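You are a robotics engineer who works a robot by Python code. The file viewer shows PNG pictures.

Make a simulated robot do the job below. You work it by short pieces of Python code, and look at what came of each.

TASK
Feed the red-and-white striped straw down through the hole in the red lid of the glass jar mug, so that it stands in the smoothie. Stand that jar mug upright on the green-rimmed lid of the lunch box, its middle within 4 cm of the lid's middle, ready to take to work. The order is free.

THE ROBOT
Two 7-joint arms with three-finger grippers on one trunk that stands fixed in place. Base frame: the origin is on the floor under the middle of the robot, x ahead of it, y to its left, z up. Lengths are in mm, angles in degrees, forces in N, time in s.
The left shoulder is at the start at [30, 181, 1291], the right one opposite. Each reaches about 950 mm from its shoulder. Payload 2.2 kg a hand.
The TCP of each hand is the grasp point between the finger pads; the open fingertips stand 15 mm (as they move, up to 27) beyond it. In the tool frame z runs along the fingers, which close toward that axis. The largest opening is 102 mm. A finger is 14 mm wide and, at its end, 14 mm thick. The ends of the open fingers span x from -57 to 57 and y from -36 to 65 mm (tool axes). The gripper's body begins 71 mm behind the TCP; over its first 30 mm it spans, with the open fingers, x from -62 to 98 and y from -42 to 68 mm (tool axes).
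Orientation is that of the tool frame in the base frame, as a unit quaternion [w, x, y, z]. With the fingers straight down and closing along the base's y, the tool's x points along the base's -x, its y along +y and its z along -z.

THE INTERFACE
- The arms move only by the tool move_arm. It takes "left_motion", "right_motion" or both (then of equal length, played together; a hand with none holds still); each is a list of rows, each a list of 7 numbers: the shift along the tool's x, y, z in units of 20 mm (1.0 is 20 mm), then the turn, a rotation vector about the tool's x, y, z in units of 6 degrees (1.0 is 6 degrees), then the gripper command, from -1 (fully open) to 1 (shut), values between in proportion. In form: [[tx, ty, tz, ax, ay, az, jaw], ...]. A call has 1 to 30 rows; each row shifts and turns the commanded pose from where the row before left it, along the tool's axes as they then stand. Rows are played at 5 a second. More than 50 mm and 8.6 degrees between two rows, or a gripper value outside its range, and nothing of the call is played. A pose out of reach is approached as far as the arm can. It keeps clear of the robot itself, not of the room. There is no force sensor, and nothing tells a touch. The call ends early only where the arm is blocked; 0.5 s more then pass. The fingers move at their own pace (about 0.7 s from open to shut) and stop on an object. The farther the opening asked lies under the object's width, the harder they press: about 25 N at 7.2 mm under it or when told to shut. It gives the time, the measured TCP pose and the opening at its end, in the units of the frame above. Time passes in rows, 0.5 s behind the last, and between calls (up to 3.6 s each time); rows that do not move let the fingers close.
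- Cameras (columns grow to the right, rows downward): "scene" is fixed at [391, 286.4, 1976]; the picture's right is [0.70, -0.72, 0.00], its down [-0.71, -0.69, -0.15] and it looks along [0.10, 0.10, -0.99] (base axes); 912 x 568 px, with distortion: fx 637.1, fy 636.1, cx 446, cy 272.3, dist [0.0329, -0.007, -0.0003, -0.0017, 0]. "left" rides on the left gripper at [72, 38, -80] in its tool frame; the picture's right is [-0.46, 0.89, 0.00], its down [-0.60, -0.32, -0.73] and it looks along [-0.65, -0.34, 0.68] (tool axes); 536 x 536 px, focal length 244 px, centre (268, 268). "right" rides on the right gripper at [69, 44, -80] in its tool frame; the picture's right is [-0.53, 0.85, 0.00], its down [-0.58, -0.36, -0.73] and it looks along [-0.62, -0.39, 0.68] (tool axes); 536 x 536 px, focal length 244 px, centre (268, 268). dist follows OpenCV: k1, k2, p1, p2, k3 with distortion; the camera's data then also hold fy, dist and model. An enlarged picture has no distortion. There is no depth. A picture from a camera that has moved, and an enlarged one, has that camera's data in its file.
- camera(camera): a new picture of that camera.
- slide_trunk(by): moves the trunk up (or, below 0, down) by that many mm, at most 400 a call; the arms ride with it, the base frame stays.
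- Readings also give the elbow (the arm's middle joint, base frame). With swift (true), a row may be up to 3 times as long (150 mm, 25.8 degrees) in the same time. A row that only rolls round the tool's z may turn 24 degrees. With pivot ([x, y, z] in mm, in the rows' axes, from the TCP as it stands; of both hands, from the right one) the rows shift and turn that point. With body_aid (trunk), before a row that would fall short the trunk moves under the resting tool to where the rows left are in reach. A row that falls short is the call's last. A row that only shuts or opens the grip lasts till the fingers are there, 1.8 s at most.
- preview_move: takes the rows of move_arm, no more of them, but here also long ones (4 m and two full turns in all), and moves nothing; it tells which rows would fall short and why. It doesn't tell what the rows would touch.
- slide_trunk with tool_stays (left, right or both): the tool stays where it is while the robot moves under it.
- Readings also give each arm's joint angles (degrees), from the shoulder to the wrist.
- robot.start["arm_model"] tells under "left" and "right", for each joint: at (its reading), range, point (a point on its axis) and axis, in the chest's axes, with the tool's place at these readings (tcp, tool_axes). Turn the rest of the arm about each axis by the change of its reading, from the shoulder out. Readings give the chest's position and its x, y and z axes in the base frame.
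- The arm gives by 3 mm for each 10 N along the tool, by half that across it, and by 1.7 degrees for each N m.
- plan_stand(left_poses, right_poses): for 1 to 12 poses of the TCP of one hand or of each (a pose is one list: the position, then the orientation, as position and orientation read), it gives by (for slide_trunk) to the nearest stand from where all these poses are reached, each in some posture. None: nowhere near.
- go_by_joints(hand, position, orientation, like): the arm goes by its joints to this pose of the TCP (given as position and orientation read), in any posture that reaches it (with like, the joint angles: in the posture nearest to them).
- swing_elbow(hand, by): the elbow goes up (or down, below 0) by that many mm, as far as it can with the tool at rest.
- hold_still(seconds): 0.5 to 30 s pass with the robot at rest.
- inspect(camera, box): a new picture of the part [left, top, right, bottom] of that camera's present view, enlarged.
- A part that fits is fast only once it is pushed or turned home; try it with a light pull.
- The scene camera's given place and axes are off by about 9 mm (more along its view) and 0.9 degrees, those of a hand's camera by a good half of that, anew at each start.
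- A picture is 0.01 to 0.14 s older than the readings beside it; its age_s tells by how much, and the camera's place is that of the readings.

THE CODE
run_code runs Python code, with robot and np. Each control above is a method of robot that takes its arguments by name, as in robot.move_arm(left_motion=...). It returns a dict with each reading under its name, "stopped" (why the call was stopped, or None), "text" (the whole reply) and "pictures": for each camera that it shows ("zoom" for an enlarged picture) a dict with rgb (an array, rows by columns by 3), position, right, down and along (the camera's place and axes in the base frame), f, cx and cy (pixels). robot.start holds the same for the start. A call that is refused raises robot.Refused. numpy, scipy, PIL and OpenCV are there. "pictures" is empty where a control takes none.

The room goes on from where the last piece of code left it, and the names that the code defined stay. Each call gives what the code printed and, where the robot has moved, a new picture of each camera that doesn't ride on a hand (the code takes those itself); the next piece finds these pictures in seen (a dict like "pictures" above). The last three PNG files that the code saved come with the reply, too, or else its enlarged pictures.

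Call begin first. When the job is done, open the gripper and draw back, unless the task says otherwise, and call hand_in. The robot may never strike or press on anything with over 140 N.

Request:
begin()

```text
The code runs in /workdir/runs/start0.
time_s: 0.0
left_position: [435.7, 485.4, 1293.6]
left_orientation: [-0.001, -0.001, 1.0, 0.0]
left_finger_gap: 100.1
left_joint angles: [27.0, 8.9, 3.1, 90.3, -19.0, 69.3, -21.6]
left_elbow: [125.4, 349.3, 1613.0]
right_position: [490.8, 58.8, 1232.8]
right_orientation: [-0.001, 0.0, 1.0, 0.0]
right_finger_gap: 99.7
right_joint angles: [-31.7, 26.0, 20.9, 81.8, -19.1, 63.3, 42.1]
right_elbow: [238.5, -151.6, 1587.0]
trunk travel left (down, up): [-375.0, 165.0]
chest position: [2.8, 2.5, 1290.5]
chest axes: [[1.0, 0.0, -0.0027], [0.0, 1.0, -0.0017], [0.0027, 0.0017, 1.0]]
at 0 s; pictures: scene
```

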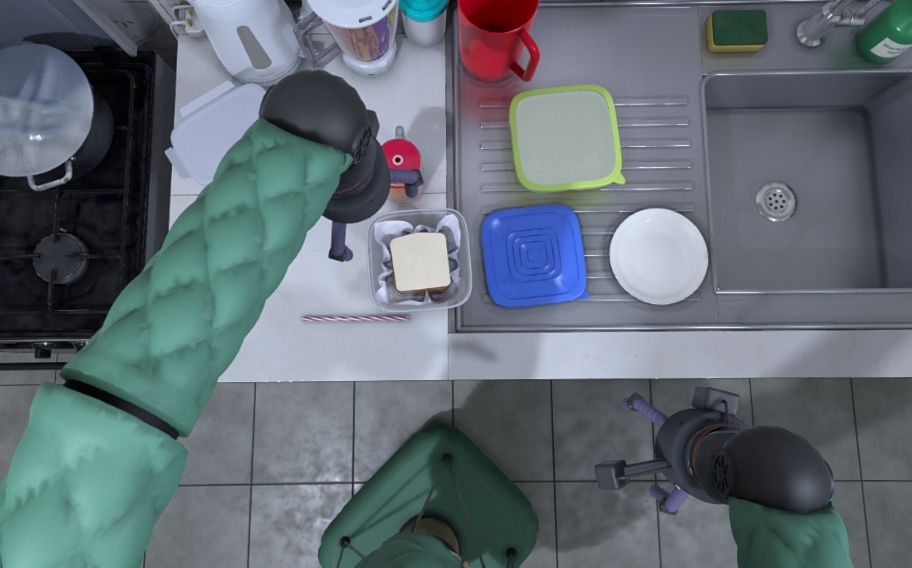

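```python
import pprint
s=robot.start
for k,v in s.items():
    if k=='pictures':
        for c,p in v.items():
            print(c,{a:b for a,b in p.items() if a!='rgb'})
    else: print(k, v)
from PIL import Image
for c in ['left','right']:
    r=robot.camera(camera=c)
    p=r['pictures'][c]
    print({a:b for a,b in p.items() if a!='rgb'})
    Image.fromarray(p['rgb']).resize((1072,1072),Image.LANCZOS).save(c+'.png')
r=robot.inspect(camera='scene',box=[280,60,660,340])
p=r['pictures']['zoom']
print({a:b for a,b in p.items() if a!='rgb'},p['rgb'].shape)
Image.fromarray(p['rgb']).save('z.png')
```

```text
stopped None
text time_s: 0.0
left_position: [435.7, 485.4, 1293.6]
left_orientation: [-0.001, -0.001, 1.0, 0.0]
left_finger_gap: 100.1
left_joint angles: [27.0, 8.9, 3.1, 90.3, -19.0, 69.3, -21.6]
left_elbow: [125.4, 349.3, 1613.0]
right_position: [490.8, 58.8, 1232.8]
right_orientation: [-0.001, 0.0, 1.0, 0.0]
right_finger_gap: 99.7
right_joint angles: [-31.7, 26.0, 20.9, 81.8, -19.1, 63.3, 42.1]
right_elbow: [238.5, -151.6, 1587.0]
trunk travel left (down, up): [-375.0, 165.0]
chest position: [2.8, 2.5, 1290.5]
chest axes: [[1.0, 0.0, -0.0027], [0.0, 1.0, -0.0017], [0.0027, 0.0017, 1.0]]
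time_s 0.0
left_position [435.7, 485.4, 1293.6]
left_orientation [-0.001, -0.001, 1.0, 0.0]
left_finger_gap 100.1
left_joint angles [27.0, 8.9, 3.1, 90.3, -19.0, 69.3, -21.6]
left_elbow [125.4, 349.3, 1613.0]
right_position [490.8, 58.8, 1232.8]
right_orientation [-0.001, 0.0, 1.0, 0.0]
right_finger_gap 99.7
right_joint angles [-31.7, 26.0, 20.9, 81.8, -19.1, 63.3, 42.1]
right_elbow [238.5, -151.6, 1587.0]
trunk travel left (down, up) [-375.0, 165.0]
chest position [2.8, 2.5, 1290.5]
chest axes [[1.0, 0.0, -0.0027], [0.0, 1.0, -0.0017], [0.0027, 0.0017, 1.0]]
scene {'position': array([ 391. ,  286.4, 1976. ]), 'right': array([ 0.6979, -0.7162,  0.    ]), 'down': array([-0.7084, -0.6904, -0.1465]), 'along': array([ 0.1049,  0.1023, -0.9892]), 'f': 637.1, 'cx': 446.0, 'cy': 272.3, 'fy': 636.1, 'dist': array([ 0.0329, -0.007 , -0.0003, -0.0017,  0.    ]), 'model': 'radial', 'age_s': 0.084}
right {'position': array([ 424.5,  100.6, 1312.4]), 'right': array([0.5346, 0.8451, 0.0011]), 'down': array([ 0.5768, -0.3659,  0.7303]), 'along': array([ 0.6177, -0.3899, -0.6831]), 'f': 243.9, 'cx': 268.0, 'cy': 268.0, 'age_s': 0.036}
left {'position': array([ 364.9,  525.2, 1373.3]), 'right': array([ 4.647e-01,  8.855e-01, -7.000e-04]), 'down': array([ 0.6051, -0.317 ,  0.7303]), 'along': array([ 0.6464, -0.3398, -0.6831]), 'f': 243.9, 'cx': 268.0, 'cy': 268.0, 'age_s': 0.034}
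arm_model {'left': {'at': [27.01, 8.88, 3.11, 90.27, -19.05, 69.3, -21.56], 'range': [[-129.0, 129.0], [-84.0, 118.0], [-26.0, 95.0], [2.0, 147.0], [-164.0, 164.0], [-115.0, 115.0], [-172.0, 172.0]], 'point': [[26.9, 121.9, -155.7], [26.5, 179.1, 1.7], [51.8, 254.6, 171.2], [119.1, 346.9, 324.2], [222.6, 401.1, 319.4], [427.5, 482.1, 237.4], [427.8, 482.2, 167.4]], 'axis': [[-0.0026, 0.3413, 0.94], [-0.4533, 0.8374, -0.3054], [-0.4533, 0.8374, -0.3054], [-0.4533, 0.8374, -0.3054], [-0.8716, -0.3446, 0.3488], [-0.3675, 0.93, 0.0005], [-0.0044, -0.0023, 1.0]], 'slides': [False, False, False, False, False, False, False], 'tcp': [428.5, 482.6, 8.9], 'tool_axes': [[-1.0, 0.0, -0.0044], [0.0, 1.0, 0.0023], [0.0044, 0.0023, -1.0]]}, 'right': {'at': [-31.69, 26.02, 20.93, 81.83, -19.07, 63.28, 42.13], 'range': [[-129.0, 129.0], [-84.0, 118.0], [-26.0, 95.0], [2.0, 147.0], [-164.0, 164.0], [-115.0, 115.0], [-172.0, 172.0]], 'point': [[26.9, -125.7, -156.1], [26.5, -183.4, 1.1], [95.9, -200.8, 174.1], [234.0, -155.0, 297.8], [327.7, -87.1, 280.8], [483.9, 53.9, 176.1], [484.2, 54.1, 106.1]], 'axis': [[0.0026, 0.3445, -0.9388], [-0.5261, 0.7988, 0.2917], [-0.5261, 0.7988, 0.2917], [-0.5261, 0.7988, 0.2917], [0.6645, 0.6002, -0.4452], [-0.6707, 0.7418, -0.0009], [0.0043, 0.0026, -1.0]], 'slides': [False, False, False, False, False, False, False], 'tcp': [484.8, 54.5, -52.4], 'tool_axes': [[-1.0, 0.0002, -0.0043], [0.0002, 1.0, 0.0026], [0.0043, 0.0026, -1.0]]}}
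{'position': array([ 364.9,  525.2, 1373.3]), 'right': array([ 4.647e-01,  8.855e-01, -7.000e-04]), 'down': array([ 0.6051, -0.317 ,  0.7303]), 'along': array([ 0.6464, -0.3398, -0.6831]), 'f': 243.9, 'cx': 268.0, 'cy': 268.0, 'age_s': 0.034}
{'position': array([ 424.5,  100.6, 1312.4]), 'right': array([0.5346, 0.8451, 0.0011]), 'down': array([ 0.5768, -0.3659,  0.7303]), 'along': array([ 0.6177, -0.3899, -0.6831]), 'f': 243.9, 'cx': 268.0, 'cy': 268.0, 'age_s': 0.036}
{'position': array([ 391. ,  286.4, 1976. ]), 'right': array([ 0.6979, -0.7162,  0.    ]), 'down': array([-0.7084, -0.6904, -0.1465]), 'along': array([ 0.1049,  0.1023, -0.9892]), 'f': 1302.4, 'cx': 406.6, 'cy': 432.9, 'age_s': 0.084} (572, 912, 3)
at 0 s; pictures: left.png, right.png, z.png
```

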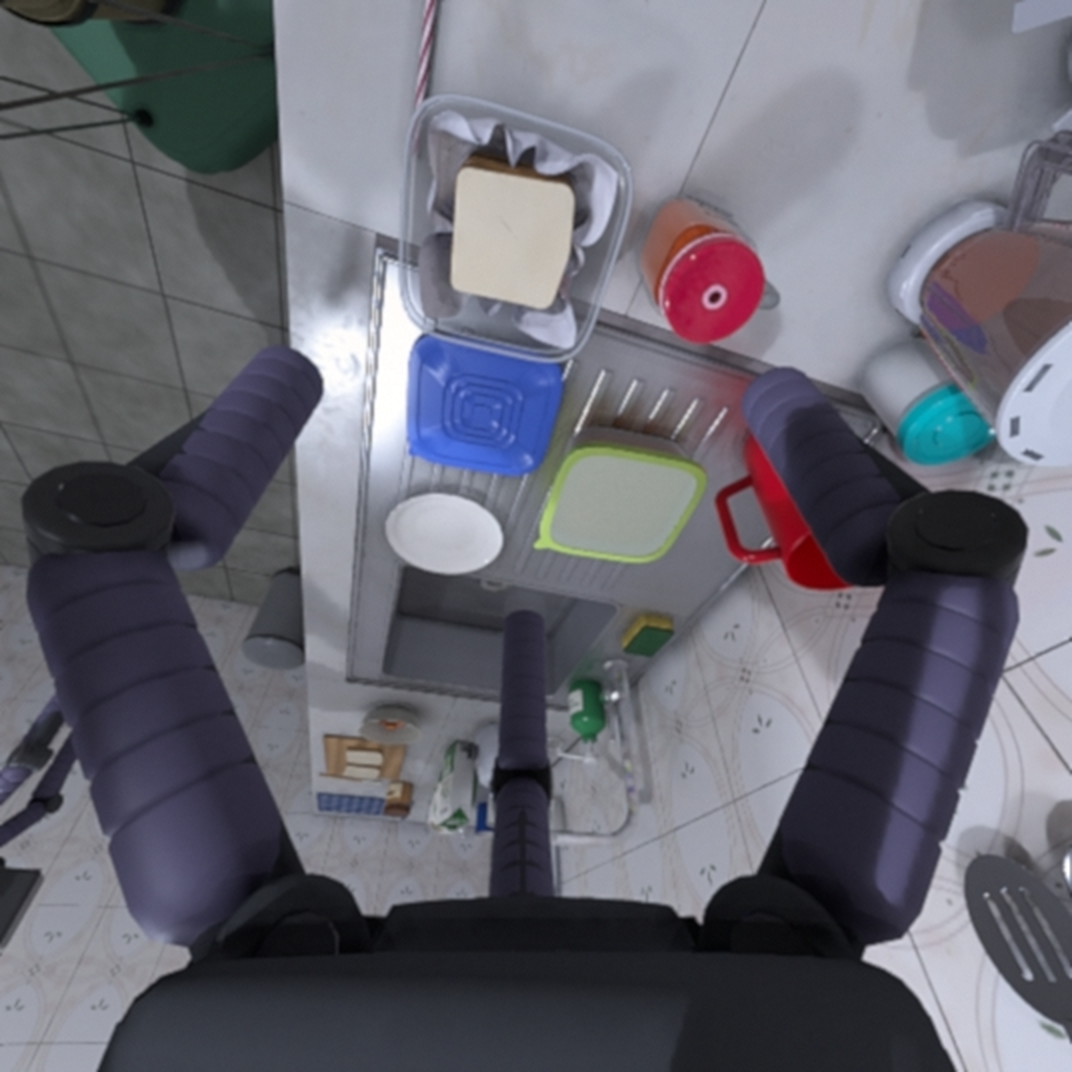

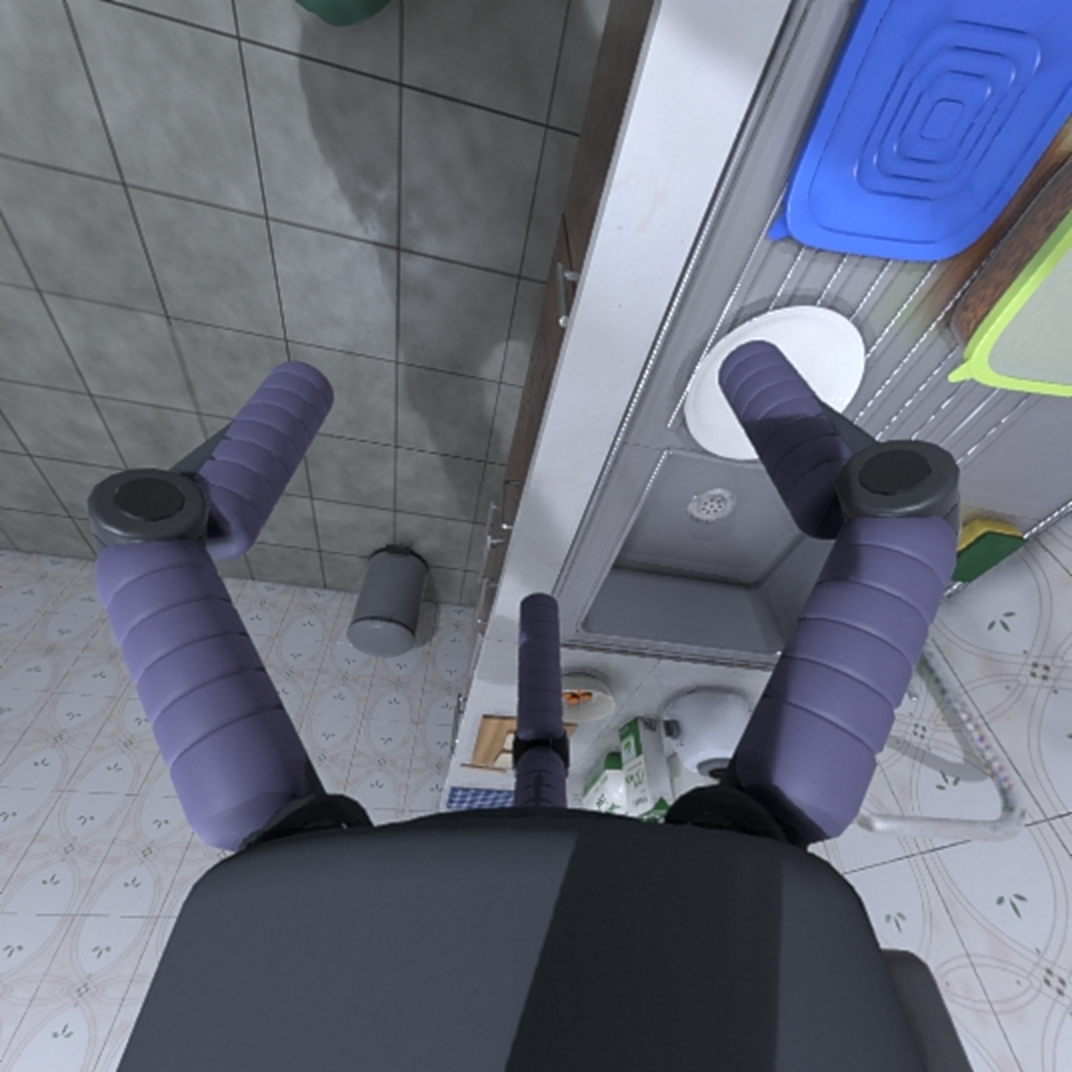

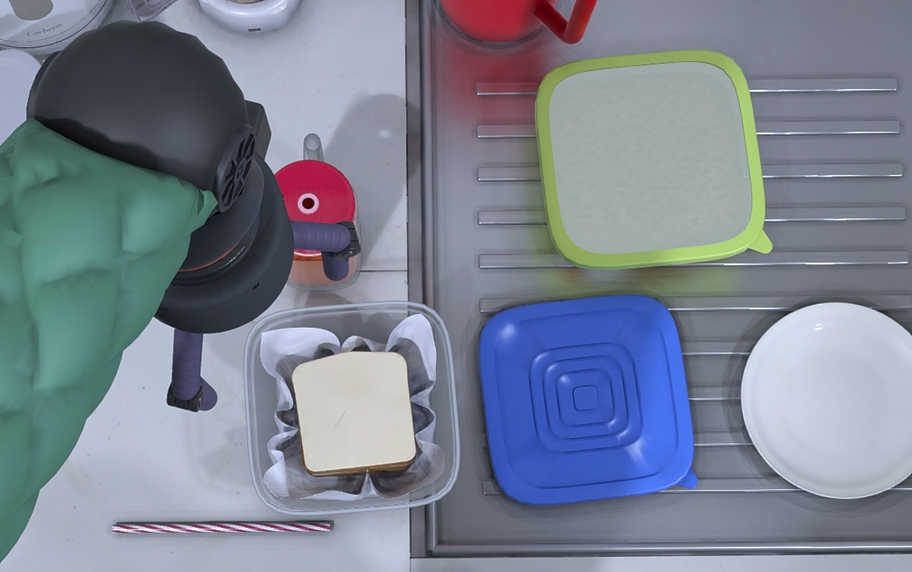

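```python
import cv2, pickle
from scipy.spatial.transform import Rotation as Rot
np.set_printoptions(precision=2,suppress=True,linewidth=150)
def q2R(q): return Rot.from_quat([q[1],q[2],q[3],q[0]]).as_matrix()
def R2q(R):
    q=Rot.from_matrix(R).as_quat(); return [q[3],q[0],q[1],q[2]]
def ray(p,uv):
    K=np.array([[p['f'],0,p['cx']],[0,p.get('fy',p['f']),p['cy']],[0,0,1]])
    d=np.array(p.get('dist',np.zeros(5)),float)
    x,y=cv2.undistortPoints(np.array([[uv]],float),K,d)[0,0]
    v=x*p['right']+y*p['down']+p['along']
    return np.array(p['position']),v/np.linalg.norm(v)
def proj(p,X):
    K=np.array([[p['f'],0,p['cx']],[0,p.get('fy',p['f']),p['cy']],[0,0,1]])
    d=np.array(p.get('dist',np.zeros(5)),float)
    X=np.atleast_2d(X)-p['position']
    C=np.stack([X@p['right'],X@p['down'],X@p['along']],1)
    return cv2.projectPoints(C,np.zeros(3),np.zeros(3),K,d)[0][:,0]
def onz(p,uv,z):
    o,v=ray(p,uv); return o+v*(z-o[2])/v[2]
def tri(obs):
    A=np.zeros((3,3));b=np.zeros(3);rs=[ray(p,uv) for p,uv in obs]
    for o,v in rs:
        M=np.eye(3)-np.outer(v,v);A+=M;b+=M@o
    X=np.linalg.solve(A,b)
    return X,np.array([np.linalg.norm(np.cross(X-o,v)) for o,v in rs])
S0=robot.start['pictures']['scene'];L0=robot.start['pictures']['left'];R0=robot.start['pictures']['right']
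Z0=p
print('hole',tri([(Z0,(308,203)),(L0,(357,148))]))
print('green tab',tri([(Z0,(770,250)),(L0,(535/2,547/2)),(R0,(950/2,378/2))]))
print('blue tab',tri([(Z0,(696,486)),(R0,(771/2,236/2))]))
print('blue ctr',tri([(Z0,(585,398)),(L0,(482/2,411/2)),(R0,(943/2,118/2))]))
print('seam edge',tri([(S0,(448,379)),(L0,(284/2,202/2))]))
print('drain',tri([(S0,(776,202)),(R0,(710/2,505/2))]))
for z in (850,880,900,920):
    print(z,onz(Z0,(112,528),z),onz(Z0,(333,525),z),onz(L0,(428/2,30/2),z))
```

```text
hole (array([580.63, 584.21, 940.91]), array([1.4, 1.4]))
green tab (array([818.17, 288.98, 915.3 ]), array([ 9.68,  3.31, 10.54]))
blue tab (array([645.77, 195.34, 847.93]), array([8.68, 8.68]))
blue ctr (array([629.18, 315.01, 858.71]), array([10.86,  3.91,  7.96]))
seam edge (array([369.74, 268.88, 850.52]), array([8.37, 8.37]))
drain (array([1123.94,   34.77,  655.12]), array([7.34, 7.34]))
850 [273.11 527.27 850.  ] [408.31 392.24 850.  ] [334.33 449.99 850.  ]
880 [276.25 520.85 880.  ] [407.85 389.42 880.  ] [336.08 454.3  880.  ]
900 [278.34 516.57 900.  ] [407.54 387.54 900.  ] [337.25 457.18 900.  ]
920 [280.44 512.29 920.  ] [407.23 385.66 920.  ] [338.42 460.05 920.  ]
at 0 s; pictures: none, as the robot has not moved
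```

```python
ST=dict(robot.start)
JAW={'left':-1.0,'right':-1.0}
def upd(r):
    for k,v in r.items():
        if k not in('pictures','text'): ST[k]=v
    return r
def pose(h): return np.array(ST[h+'_position'],float),q2R(ST[h+'_orientation'])
def rows_to(p0,R0_,p1,R1,jaw,step=25,astep=5,ease=True):
    rv=Rot.from_matrix(R0_.T@R1).as_rotvec()
    d=np.linalg.norm(p1-p0);a=np.degrees(np.linalg.norm(rv))
    n=max(1,int(np.ceil(max(d/step,a/astep))))
    if ease and n>=3:
        w=np.array([.35,.7]+[1]*(n-2)+[.7,.35]);s=np.cumsum(w)/w.sum()
    else: s=np.arange(1,n+1)/n
    rows=[];pp,Rp=p0,R0_
    for t in s:
        pn=p0+(p1-p0)*t;Rn=R0_@Rot.from_rotvec(rv*t).as_matrix()
        rows.append(list(Rp.T@(pn-pp)/20)+list(np.degrees(Rot.from_matrix(Rp.T@Rn).as_rotvec())/6)+[jaw])
        pp,Rp=pn,Rn
    return [[float(x) for x in r] for r in rows]
def show(h):
    p,R=pose(h);print(h,p,'z',R[:,2],'x',R[:,0],'gap',ST[h+'_finger_gap'],'J',ST[h+'_joint angles'],'elb',ST[h+'_elbow'])
def goto(h,p1,R1=None,jaw=None,step=25,astep=5,prev=False,verbose=True,**kw):
    p0,R0_=pose(h);p1=np.array(p1,float)
    if R1 is None:R1=R0_
    if jaw is None:jaw=JAW[h]
    rows=rows_to(p0,R0_,p1,R1,jaw,step,astep)
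    if prev:
        rows=rows_to(p0,R0_,p1,R1,jaw,45,8,False)
        r=robot.preview_move(**{h+'_motion':rows});print(r['text']);return r
    JAW[h]=jaw
    for i in range(0,len(rows),30):
        r=upd(robot.move_arm(**{h+'_motion':rows[i:i+30]},**kw))
        if r['stopped']: print('STOPPED',r['stopped']);break
    p,R=pose(h)
    if verbose:
        show(h);print('   err',p-p1,np.degrees(Rot.from_matrix(R@R1.T).as_rotvec()))
    return r
def Rz(a): return Rot.from_euler('z',a,degrees=True).as_matrix()
def Rax(v,a):
    v=np.array(v,float);return Rot.from_rotvec(v/np.linalg.norm(v)*np.radians(a)).as_matrix()
RD=np.diag([-1.,1,-1])
U=np.array([.7071,-.7071,0]);W=np.array([.7071,.7071,0]);Zv=np.array([0,0,1.])
V={}
def snap(h,name,save=True,scale=2):
    r=upd(robot.camera(camera=h));p=dict(r['pictures'][h])
    if h!='scene': p['tcp'],p['R']=pose(h)
    V[name]=p
    if save:
        im=Image.fromarray(p['rgb']);im.resize((im.width*scale,im.height*scale),Image.LANCZOS).save(name+'.png')
    return p
def zoom(h,box,name,save=True):
    r=upd(robot.inspect(camera=h,box=[int(b) for b in box]));p=dict(r['pictures']['zoom'])
    if h!='scene': p['tcp'],p['R']=pose(h)
    V[name]=p
    if save: Image.fromarray(p['rgb']).save(name+'.png')
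    return p
snap('left','l0',False)
r=goto('left',[380,500,1150],RD,prev=True)
r=goto('left',[380,500,1150],RD)
print(r['text']);print(r['pictures'].keys())
snap('left','l1');
```

```text
every row is in reach
left [ 379.2  502.8 1150.8] z [-0. -0. -1.] x [-1. -0.  0.] gap 100.1 J [37.7, 7.6, 12.4, 102.3, -21.7, 47.1, -24.4] elb [129.0, 371.1, 1591.4]
   err [-0.8  2.8  0.8] [0.   0.11 0.11]
time_s: 3.1
left_position: [379.2, 502.8, 1150.8]
left_orientation: [-0.001, -0.001, 1.0, 0.0]
left_finger_gap: 100.1
left_joint angles: [37.7, 7.6, 12.4, 102.3, -21.7, 47.1, -24.4]
left_elbow: [129.0, 371.1, 1591.4]
right_position: [490.4, 58.5, 1232.9]
right_orientation: [-0.001, 0.0, 1.0, -0.001]
right_finger_gap: 99.7
right_joint angles: [-31.7, 26.0, 20.9, 81.8, -19.1, 63.4, 42.1]
right_elbow: [238.5, -151.6, 1587.0]
left joints allow a turn about the tool's z of: [140.0, -190.0]
trunk travel left (down, up): [-375.0, 165.0]
chest position: [2.5, 2.6, 1290.5]
chest axes: [[1.0, 0.0, -0.0026], [0.0, 1.0, -0.0017], [0.0026, 0.0017, 1.0]]
dict_keys([])
at 3 s; pictures: scene, l1.png
```

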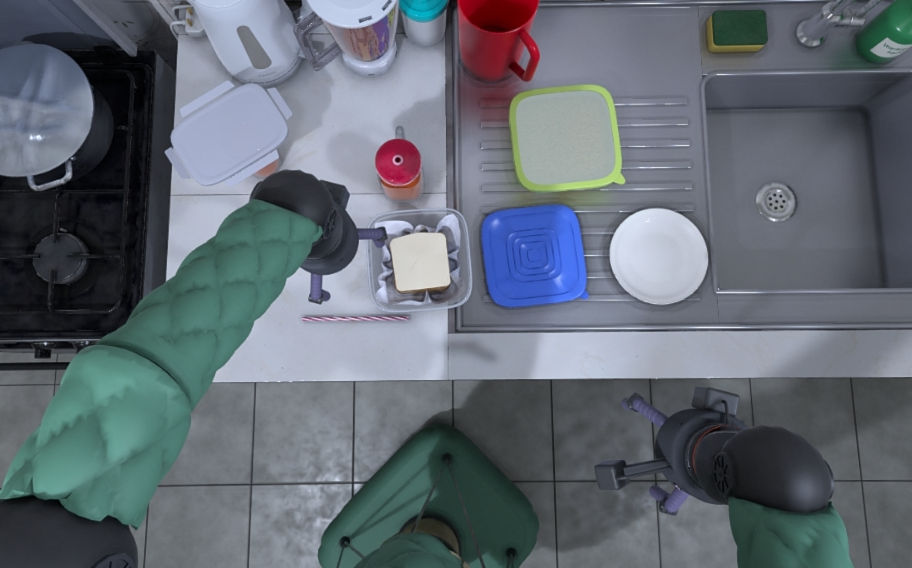

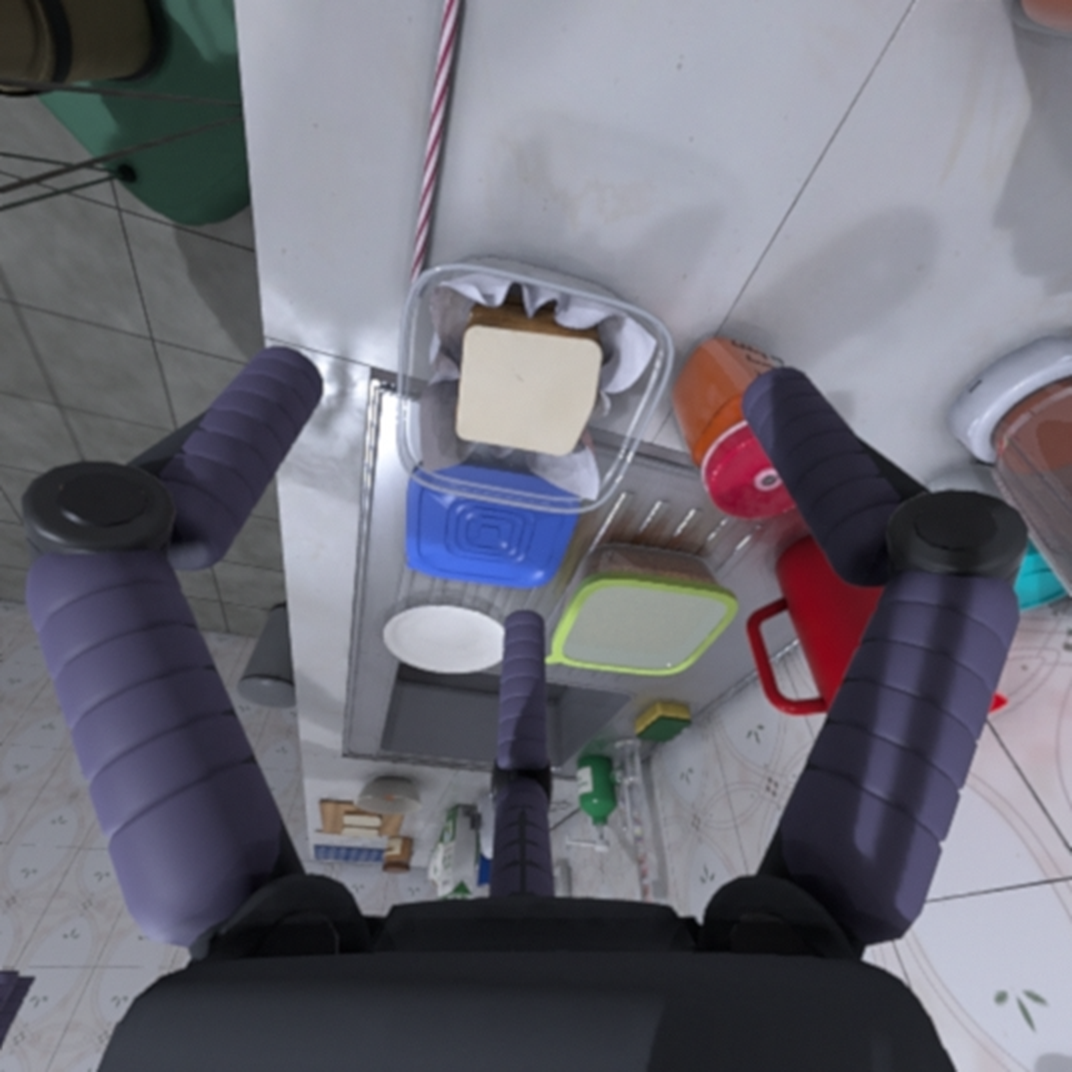

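```python
snap('scene','s1',False)
zoom('scene',[340,110,460,220],'sj')
zoom('scene',[290,200,490,340],'ss',False)
zoom('scene',[490,70,650,210],'sl',False)
goto('left',[500,560,1150],RD)
snap('left','l2');
zoom('left',[240,90,420,270],'l2z');
```

```text
left [ 500.5  557.4 1149.7] z [ 0.  0. -1.] x [-1.    0.01 -0.  ] gap 100.1 J [34.4, 28.4, 6.0, 75.6, -19.2, 59.4, -26.4] elb [214.1, 404.2, 1525.1]
   err [ 0.5 -2.6 -0.3] [ 0.23 -0.11 -0.46]
at 5 s; pictures: scene, sj.png, l2.png, l2z.png
```

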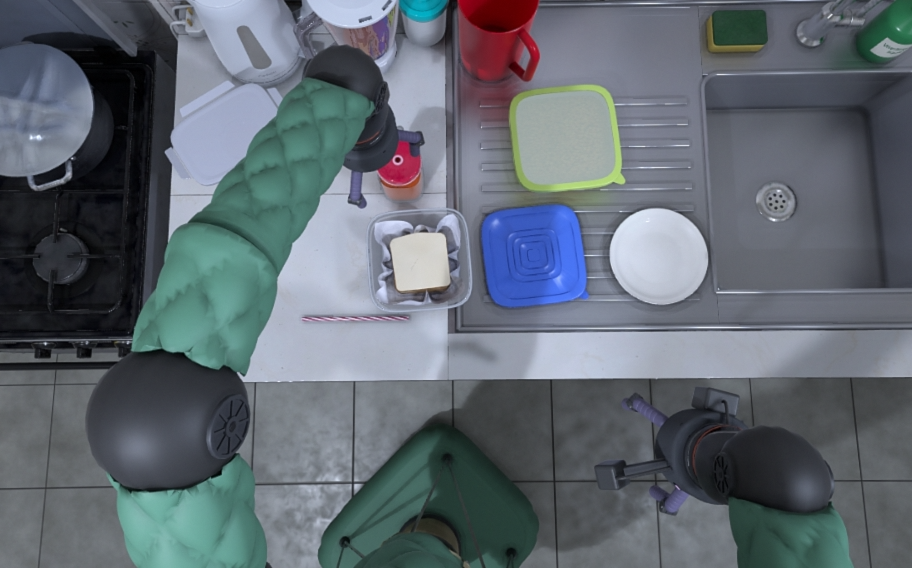

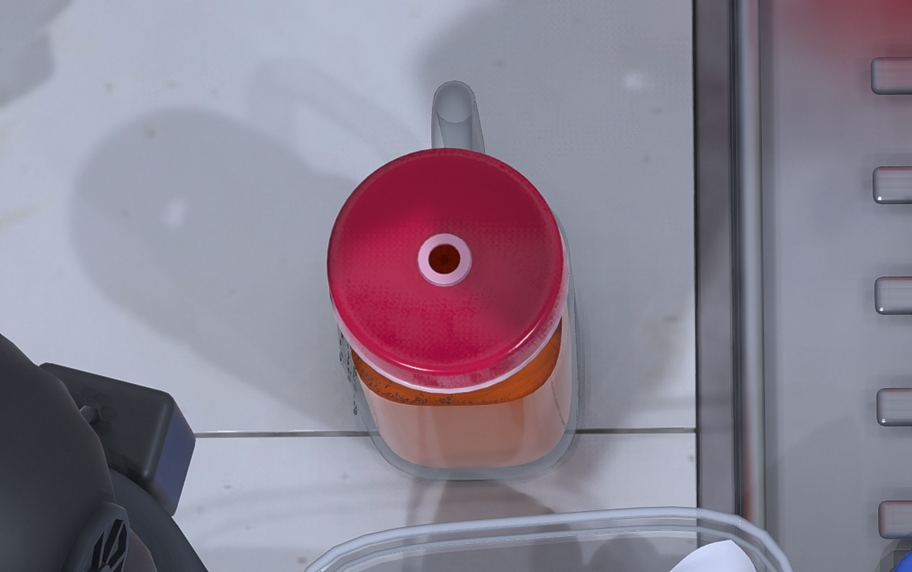

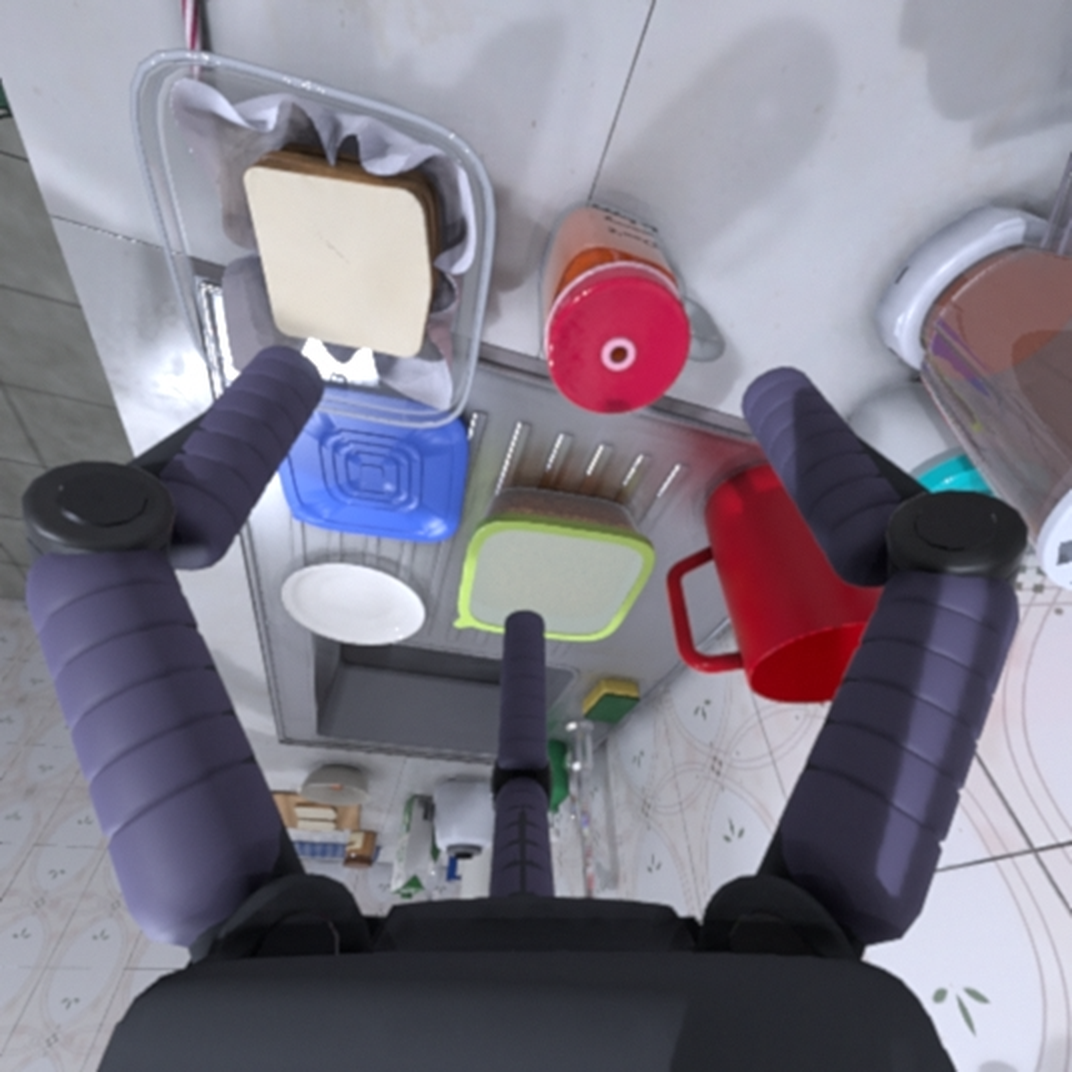

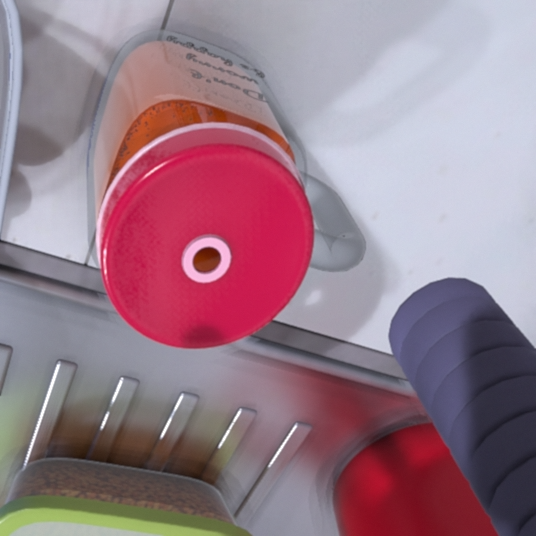

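```python
goto('left',[520,500,1110],Rz(60)@RD)
snap('left','l3');
goto('left',[580,480,1110],Rz(120)@RD)
snap('left','l4');
goto('left',[640,440,1130],Rz(170)@RD,prev=True)
```

```text
left [ 519.4  500.2 1111.3] z [-0. -0. -1.] x [-0.5  -0.87  0.  ] gap 100.1 J [29.9, 27.9, 11.8, 78.0, -21.4, 53.8, 41.5] elb [237.6, 390.3, 1519.0]
   err [-0.6  0.2  1.3] [-0.16  0.04  0.  ]
left [ 579.9  479.1 1110.4] z [-0.01 -0.01 -1.  ] x [ 0.5  -0.87  0.  ] gap 100.1 J [25.5, 36.0, 11.1, 65.9, -20.8, 60.0, 104.1] elb [276.7, 380.2, 1481.9]
   err [-0.1 -0.9  0.4] [-0.34  0.33  0.1 ]
every row is in reach
at 12 s; pictures: scene, l3.png, l4.png
```

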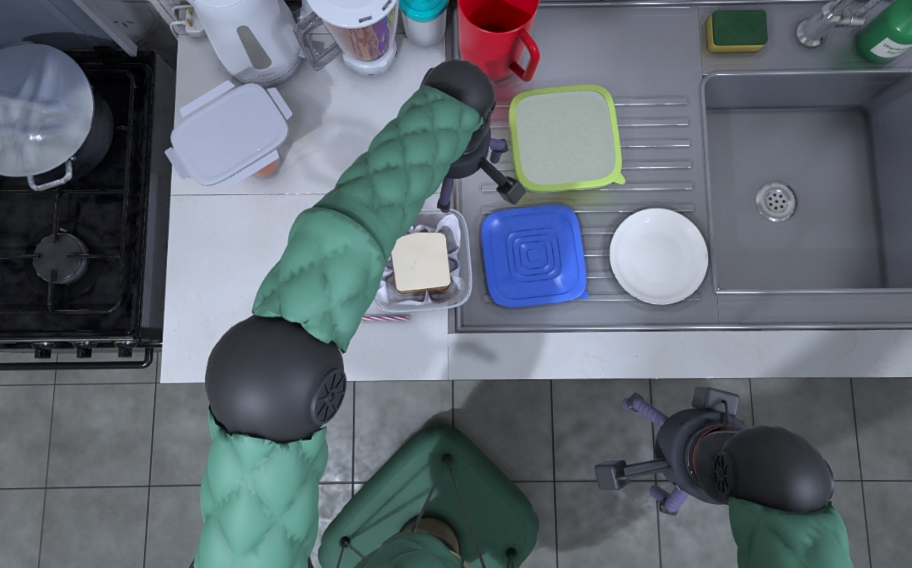

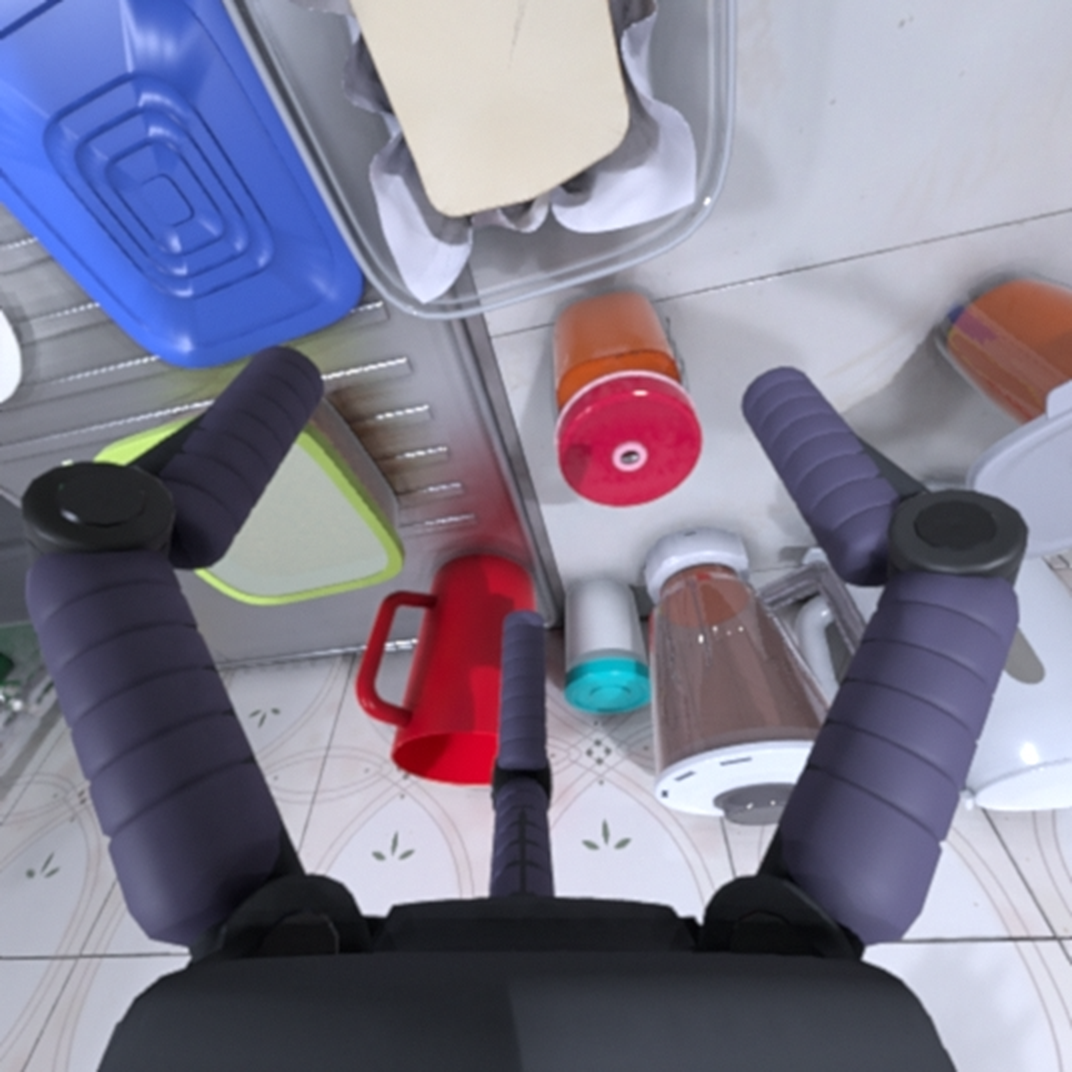

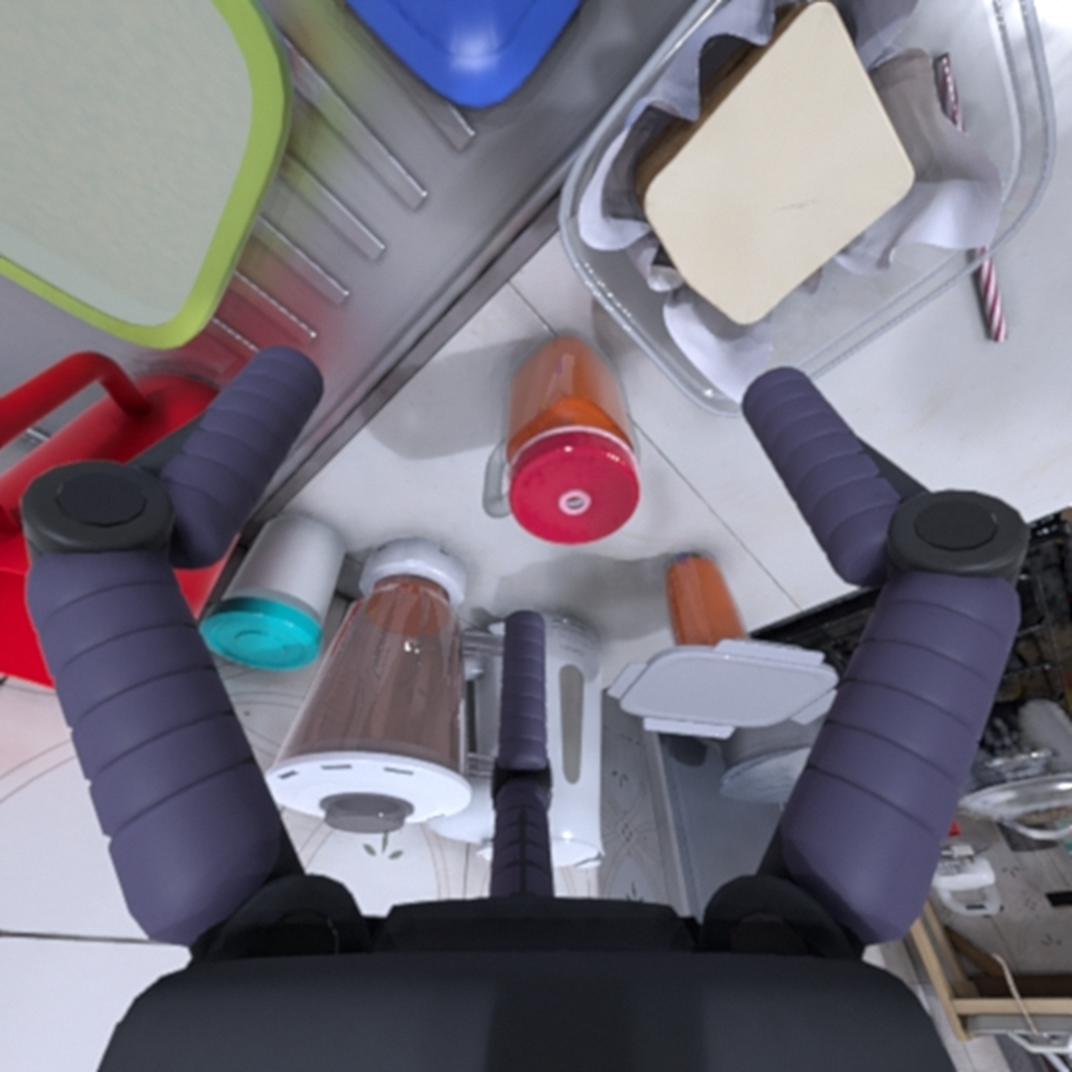

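```python
h=lambda x,y:(x/2-.25,y/2-.25)
print('hole',tri([(V['l0'],h(714,296)),(V['l1'],h(768,480)),(V['l2z'],(207,259)),(V['l3'],h(630,456)),(V['l4'],h(574,502))]))
print('green tab',tri([(V['l0'],h(535,547)),(V['l1'],h(546,662)),(V['l2'],h(454,627))]))
print('blue ctr',tri([(V['l0'],h(482,411)),(V['l1'],h(489,530)),(V['l2'],h(371,472)),(V['l3'],h(166,201))]))
print('bread mark',tri([(V['l1'],h(525,381)),(V['l2'],h(335,249)),(V['l3'],h(517,35)),(V['l4'],h(797,206))]))
print('white lid',tri([(V['s1'],(229,134)),(V['l4'],h(725,686))]))
print('blender top',tri([(V['l3'],h(757,805)),(V['l4'],h(366,812))]))
print('teal',tri([(V['l3'],h(606,692)),(V['l4'],h(260,637)),(V['l0'],h(945,430))]))
print('jug top',tri([(V['l3'],h(465,757)),(V['l2'],h(820,660))]))
print('straw end',tri([(V['l4'],h(999,339)),(Z0,(112,528))]))
print('straw end2',tri([(V['l4'],h(942,56)),(Z0,(333,525))]))
print('box corner',tri([(V['l2'],h(155,52)),(V['l1'],h(425,270)),(Z0,(270,507))]))
zoom('left',[227,180,347,300],'l4z');
```

```text
hole (array([553.63, 575.73, 994.44]), array([0.86, 2.49, 0.64, 0.36, 2.93]))
green tab (array([799.84, 292.52, 931.03]), array([1.58, 2.08, 2.09]))
blue ctr (array([617.83, 318.31, 870.68]), array([0.81, 2.78, 2.31, 2.97]))
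bread mark (array([457.65, 451.53, 922.12]), array([2.11, 2.02, 1.83, 2.45]))
white lid (array([409.14, 786.17, 999.84]), array([5.16, 5.16]))
blender top (array([ 687.47,  788.51, 1095.37]), array([0.48, 0.48]))
teal (array([786.47, 745.06, 982.08]), array([1.24, 1.63, 1.73]))
jug top (array([ 822.87,  624.79, 1051.67]), array([2.09, 2.09]))
straw end (array([277.23, 524.17, 882.08]), array([3.78, 3.78]))
straw end2 (array([406.73, 395.37, 892.1 ]), array([7.13, 7.13]))
box corner (array([369.4 , 434.36, 922.48]), array([10.12,  3.17, 12.68]))
at 12 s; pictures: l4z.png
```

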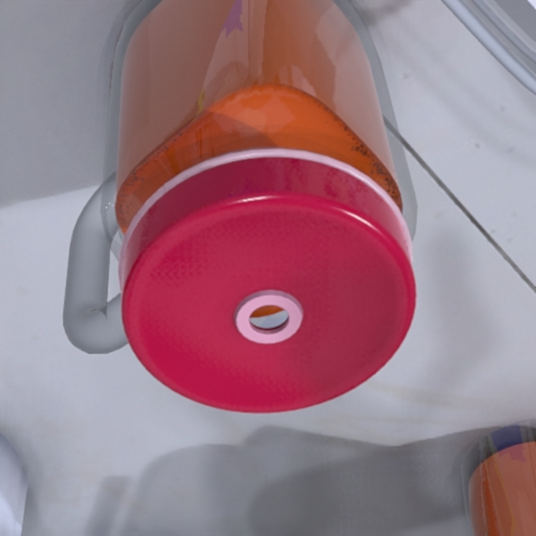

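```python
goto('left',[680,390,1120],Rz(120)@RD)
snap('left','l5',False);
goto('left',[740,380,1110],Rz(20)@RD)
snap('left','l6');
goto('left',[600,440,1110],Rz(-70)@RD)
snap('left','l7',False);
goto('left',[420,450,1080],Rz(-120)@RD)
snap('left','l8');
```

```text
left [ 682.3  391.2 1121.4] z [ 0.  0. -1.] x [ 0.5  -0.86  0.  ] gap 100.1 J [15.1, 52.3, 5.1, 47.6, -20.6, 70.5, 111.3] elb [347.1, 324.8, 1435.1]
   err [2.3 1.2 1.4] [ 0.04 -0.16  0.25]
left [ 732.   383.3 1112.4] z [ 0.  0. -1.] x [-0.82 -0.57 -0.  ] gap 100.1 J [13.7, 82.4, -11.7, 14.7, -19.6, 89.3, 20.1] elb [392.4, 282.0, 1312.0]
   err [-8.   3.3  2.4] [ 0.02 -0.11 14.44]
left [ 596.8  438.  1110. ] z [-0. -0. -1.] x [-0.34  0.94 -0.  ] gap 100.1 J [21.5, 37.5, 9.1, 68.6, -21.8, 59.0, -81.0] elb [286.5, 358.3, 1487.0]
   err [-3.2 -2.   0. ] [-0.19  0.13  0.11]
left [ 419.7  451.2 1079. ] z [ 0.  0. -1.] x [0.5  0.86 0.  ] gap 100.1 J [32.2, 14.3, 18.0, 100.8, -27.6, 38.8, -132.0] elb [181.3, 382.5, 1558.0]
   err [-0.3  1.2 -1. ] [ 0.11 -0.2  -0.16]
at 27 s; pictures: scene, l6.png, l8.png
```

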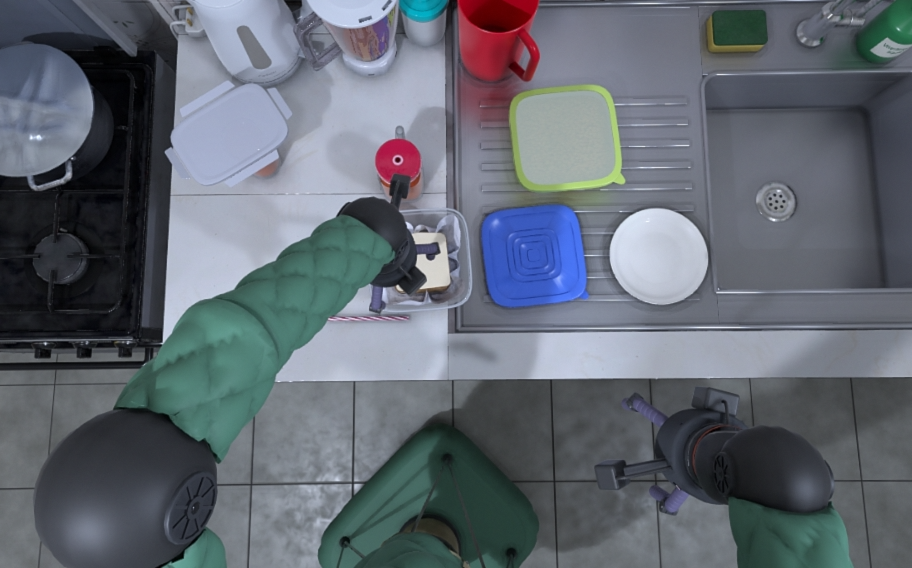

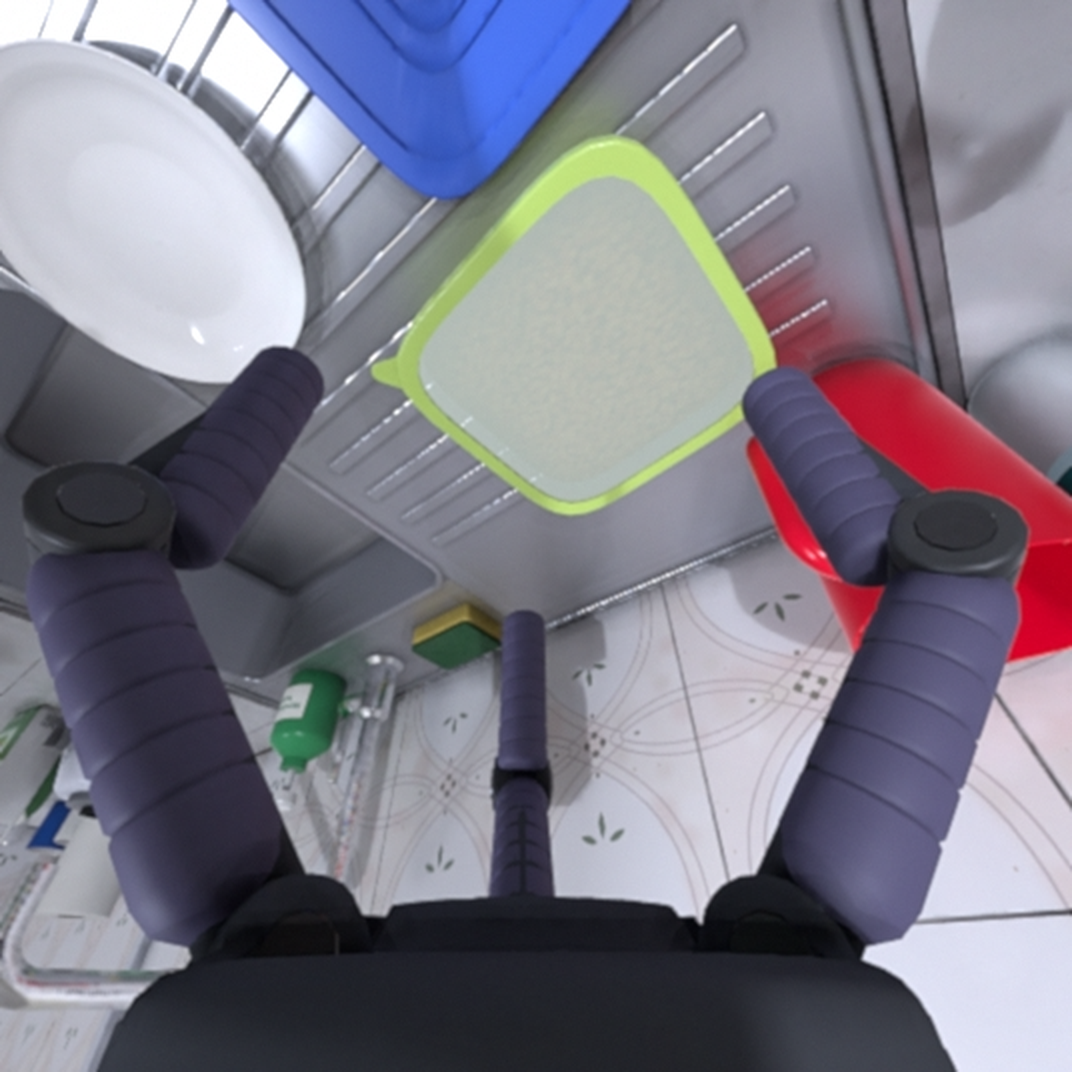

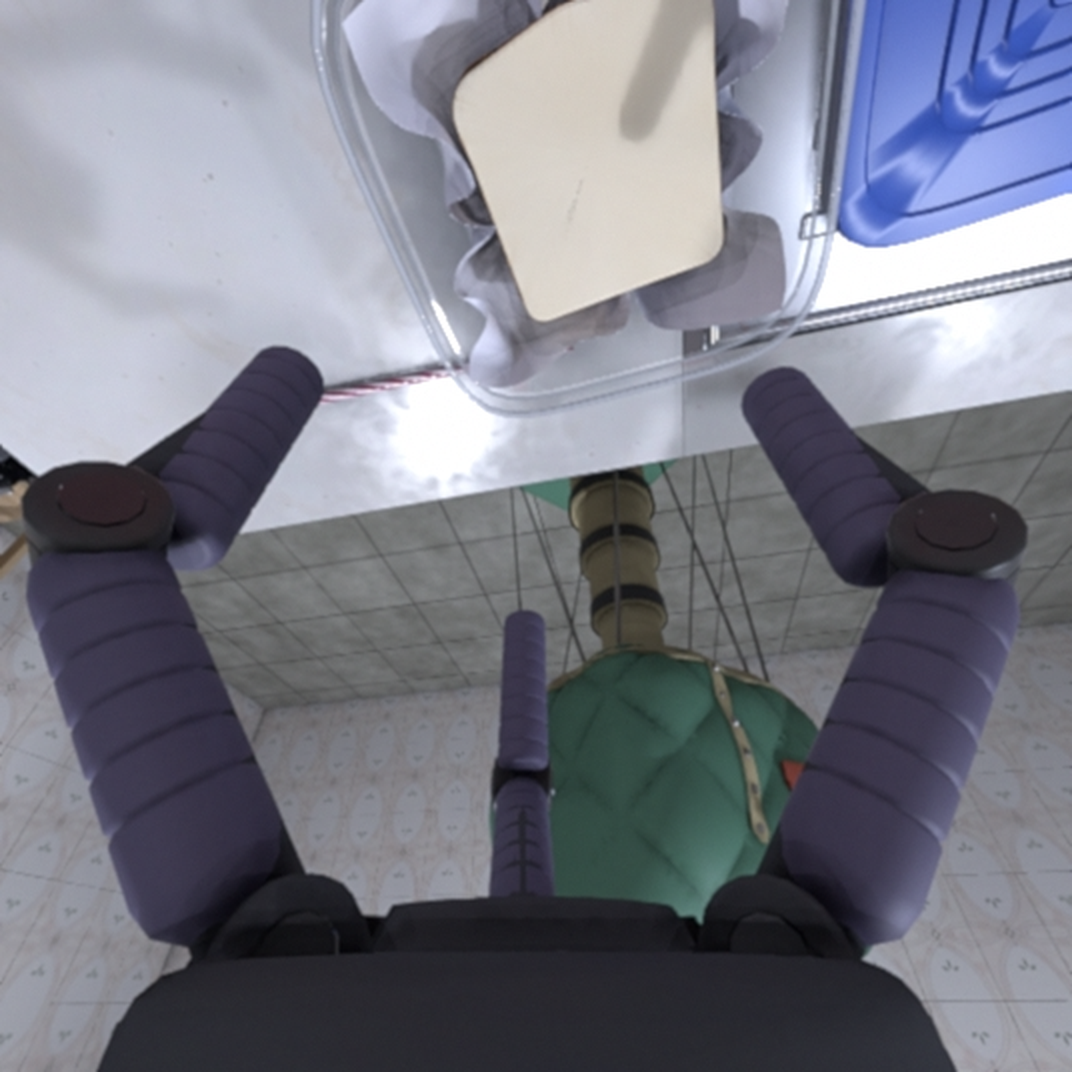

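```python
goto('left',[300,500,1040],Rz(-60)@RD)
snap('left','l9');
goto('left',[320,480,1020],Rz(30)@RD)
snap('left','l10');
goto('left',[350,470,1030],Rz(100)@RD)
snap('left','l11');
```

```text
left [ 301.7  498.3 1040.8] z [-0. -0. -1.] x [-0.5   0.87 -0.  ] gap 100.1 J [48.5, 7.0, 24.1, 108.4, -29.0, 28.2, -84.2] elb [129.8, 401.9, 1558.3]
   err [ 1.7 -1.7  0.8] [-0.14  0.21 -0.  ]
left [ 317.   479.7 1018.8] z [ 0.  0. -1.] x [-0.86 -0.5  -0.  ] gap 100.1 J [45.8, 2.6, 38.0, 100.0, -31.1, 27.8, 10.6] elb [140.9, 393.7, 1542.6]
   err [-3.  -0.3 -1.2] [ 0.28 -0.16  0.13]
left [ 351.8  470.6 1030.4] z [ 0.  0. -1.] x [ 0.17 -0.98 -0.  ] gap 100.1 J [41.3, -0.7, 45.8, 91.3, -28.4, 33.0, 81.1] elb [148.6, 378.4, 1534.7]
   err [1.8 0.6 0.4] [ 0.18 -0.15 -0.02]
at 39 s; pictures: scene, l9.png, l10.png, l11.png
```

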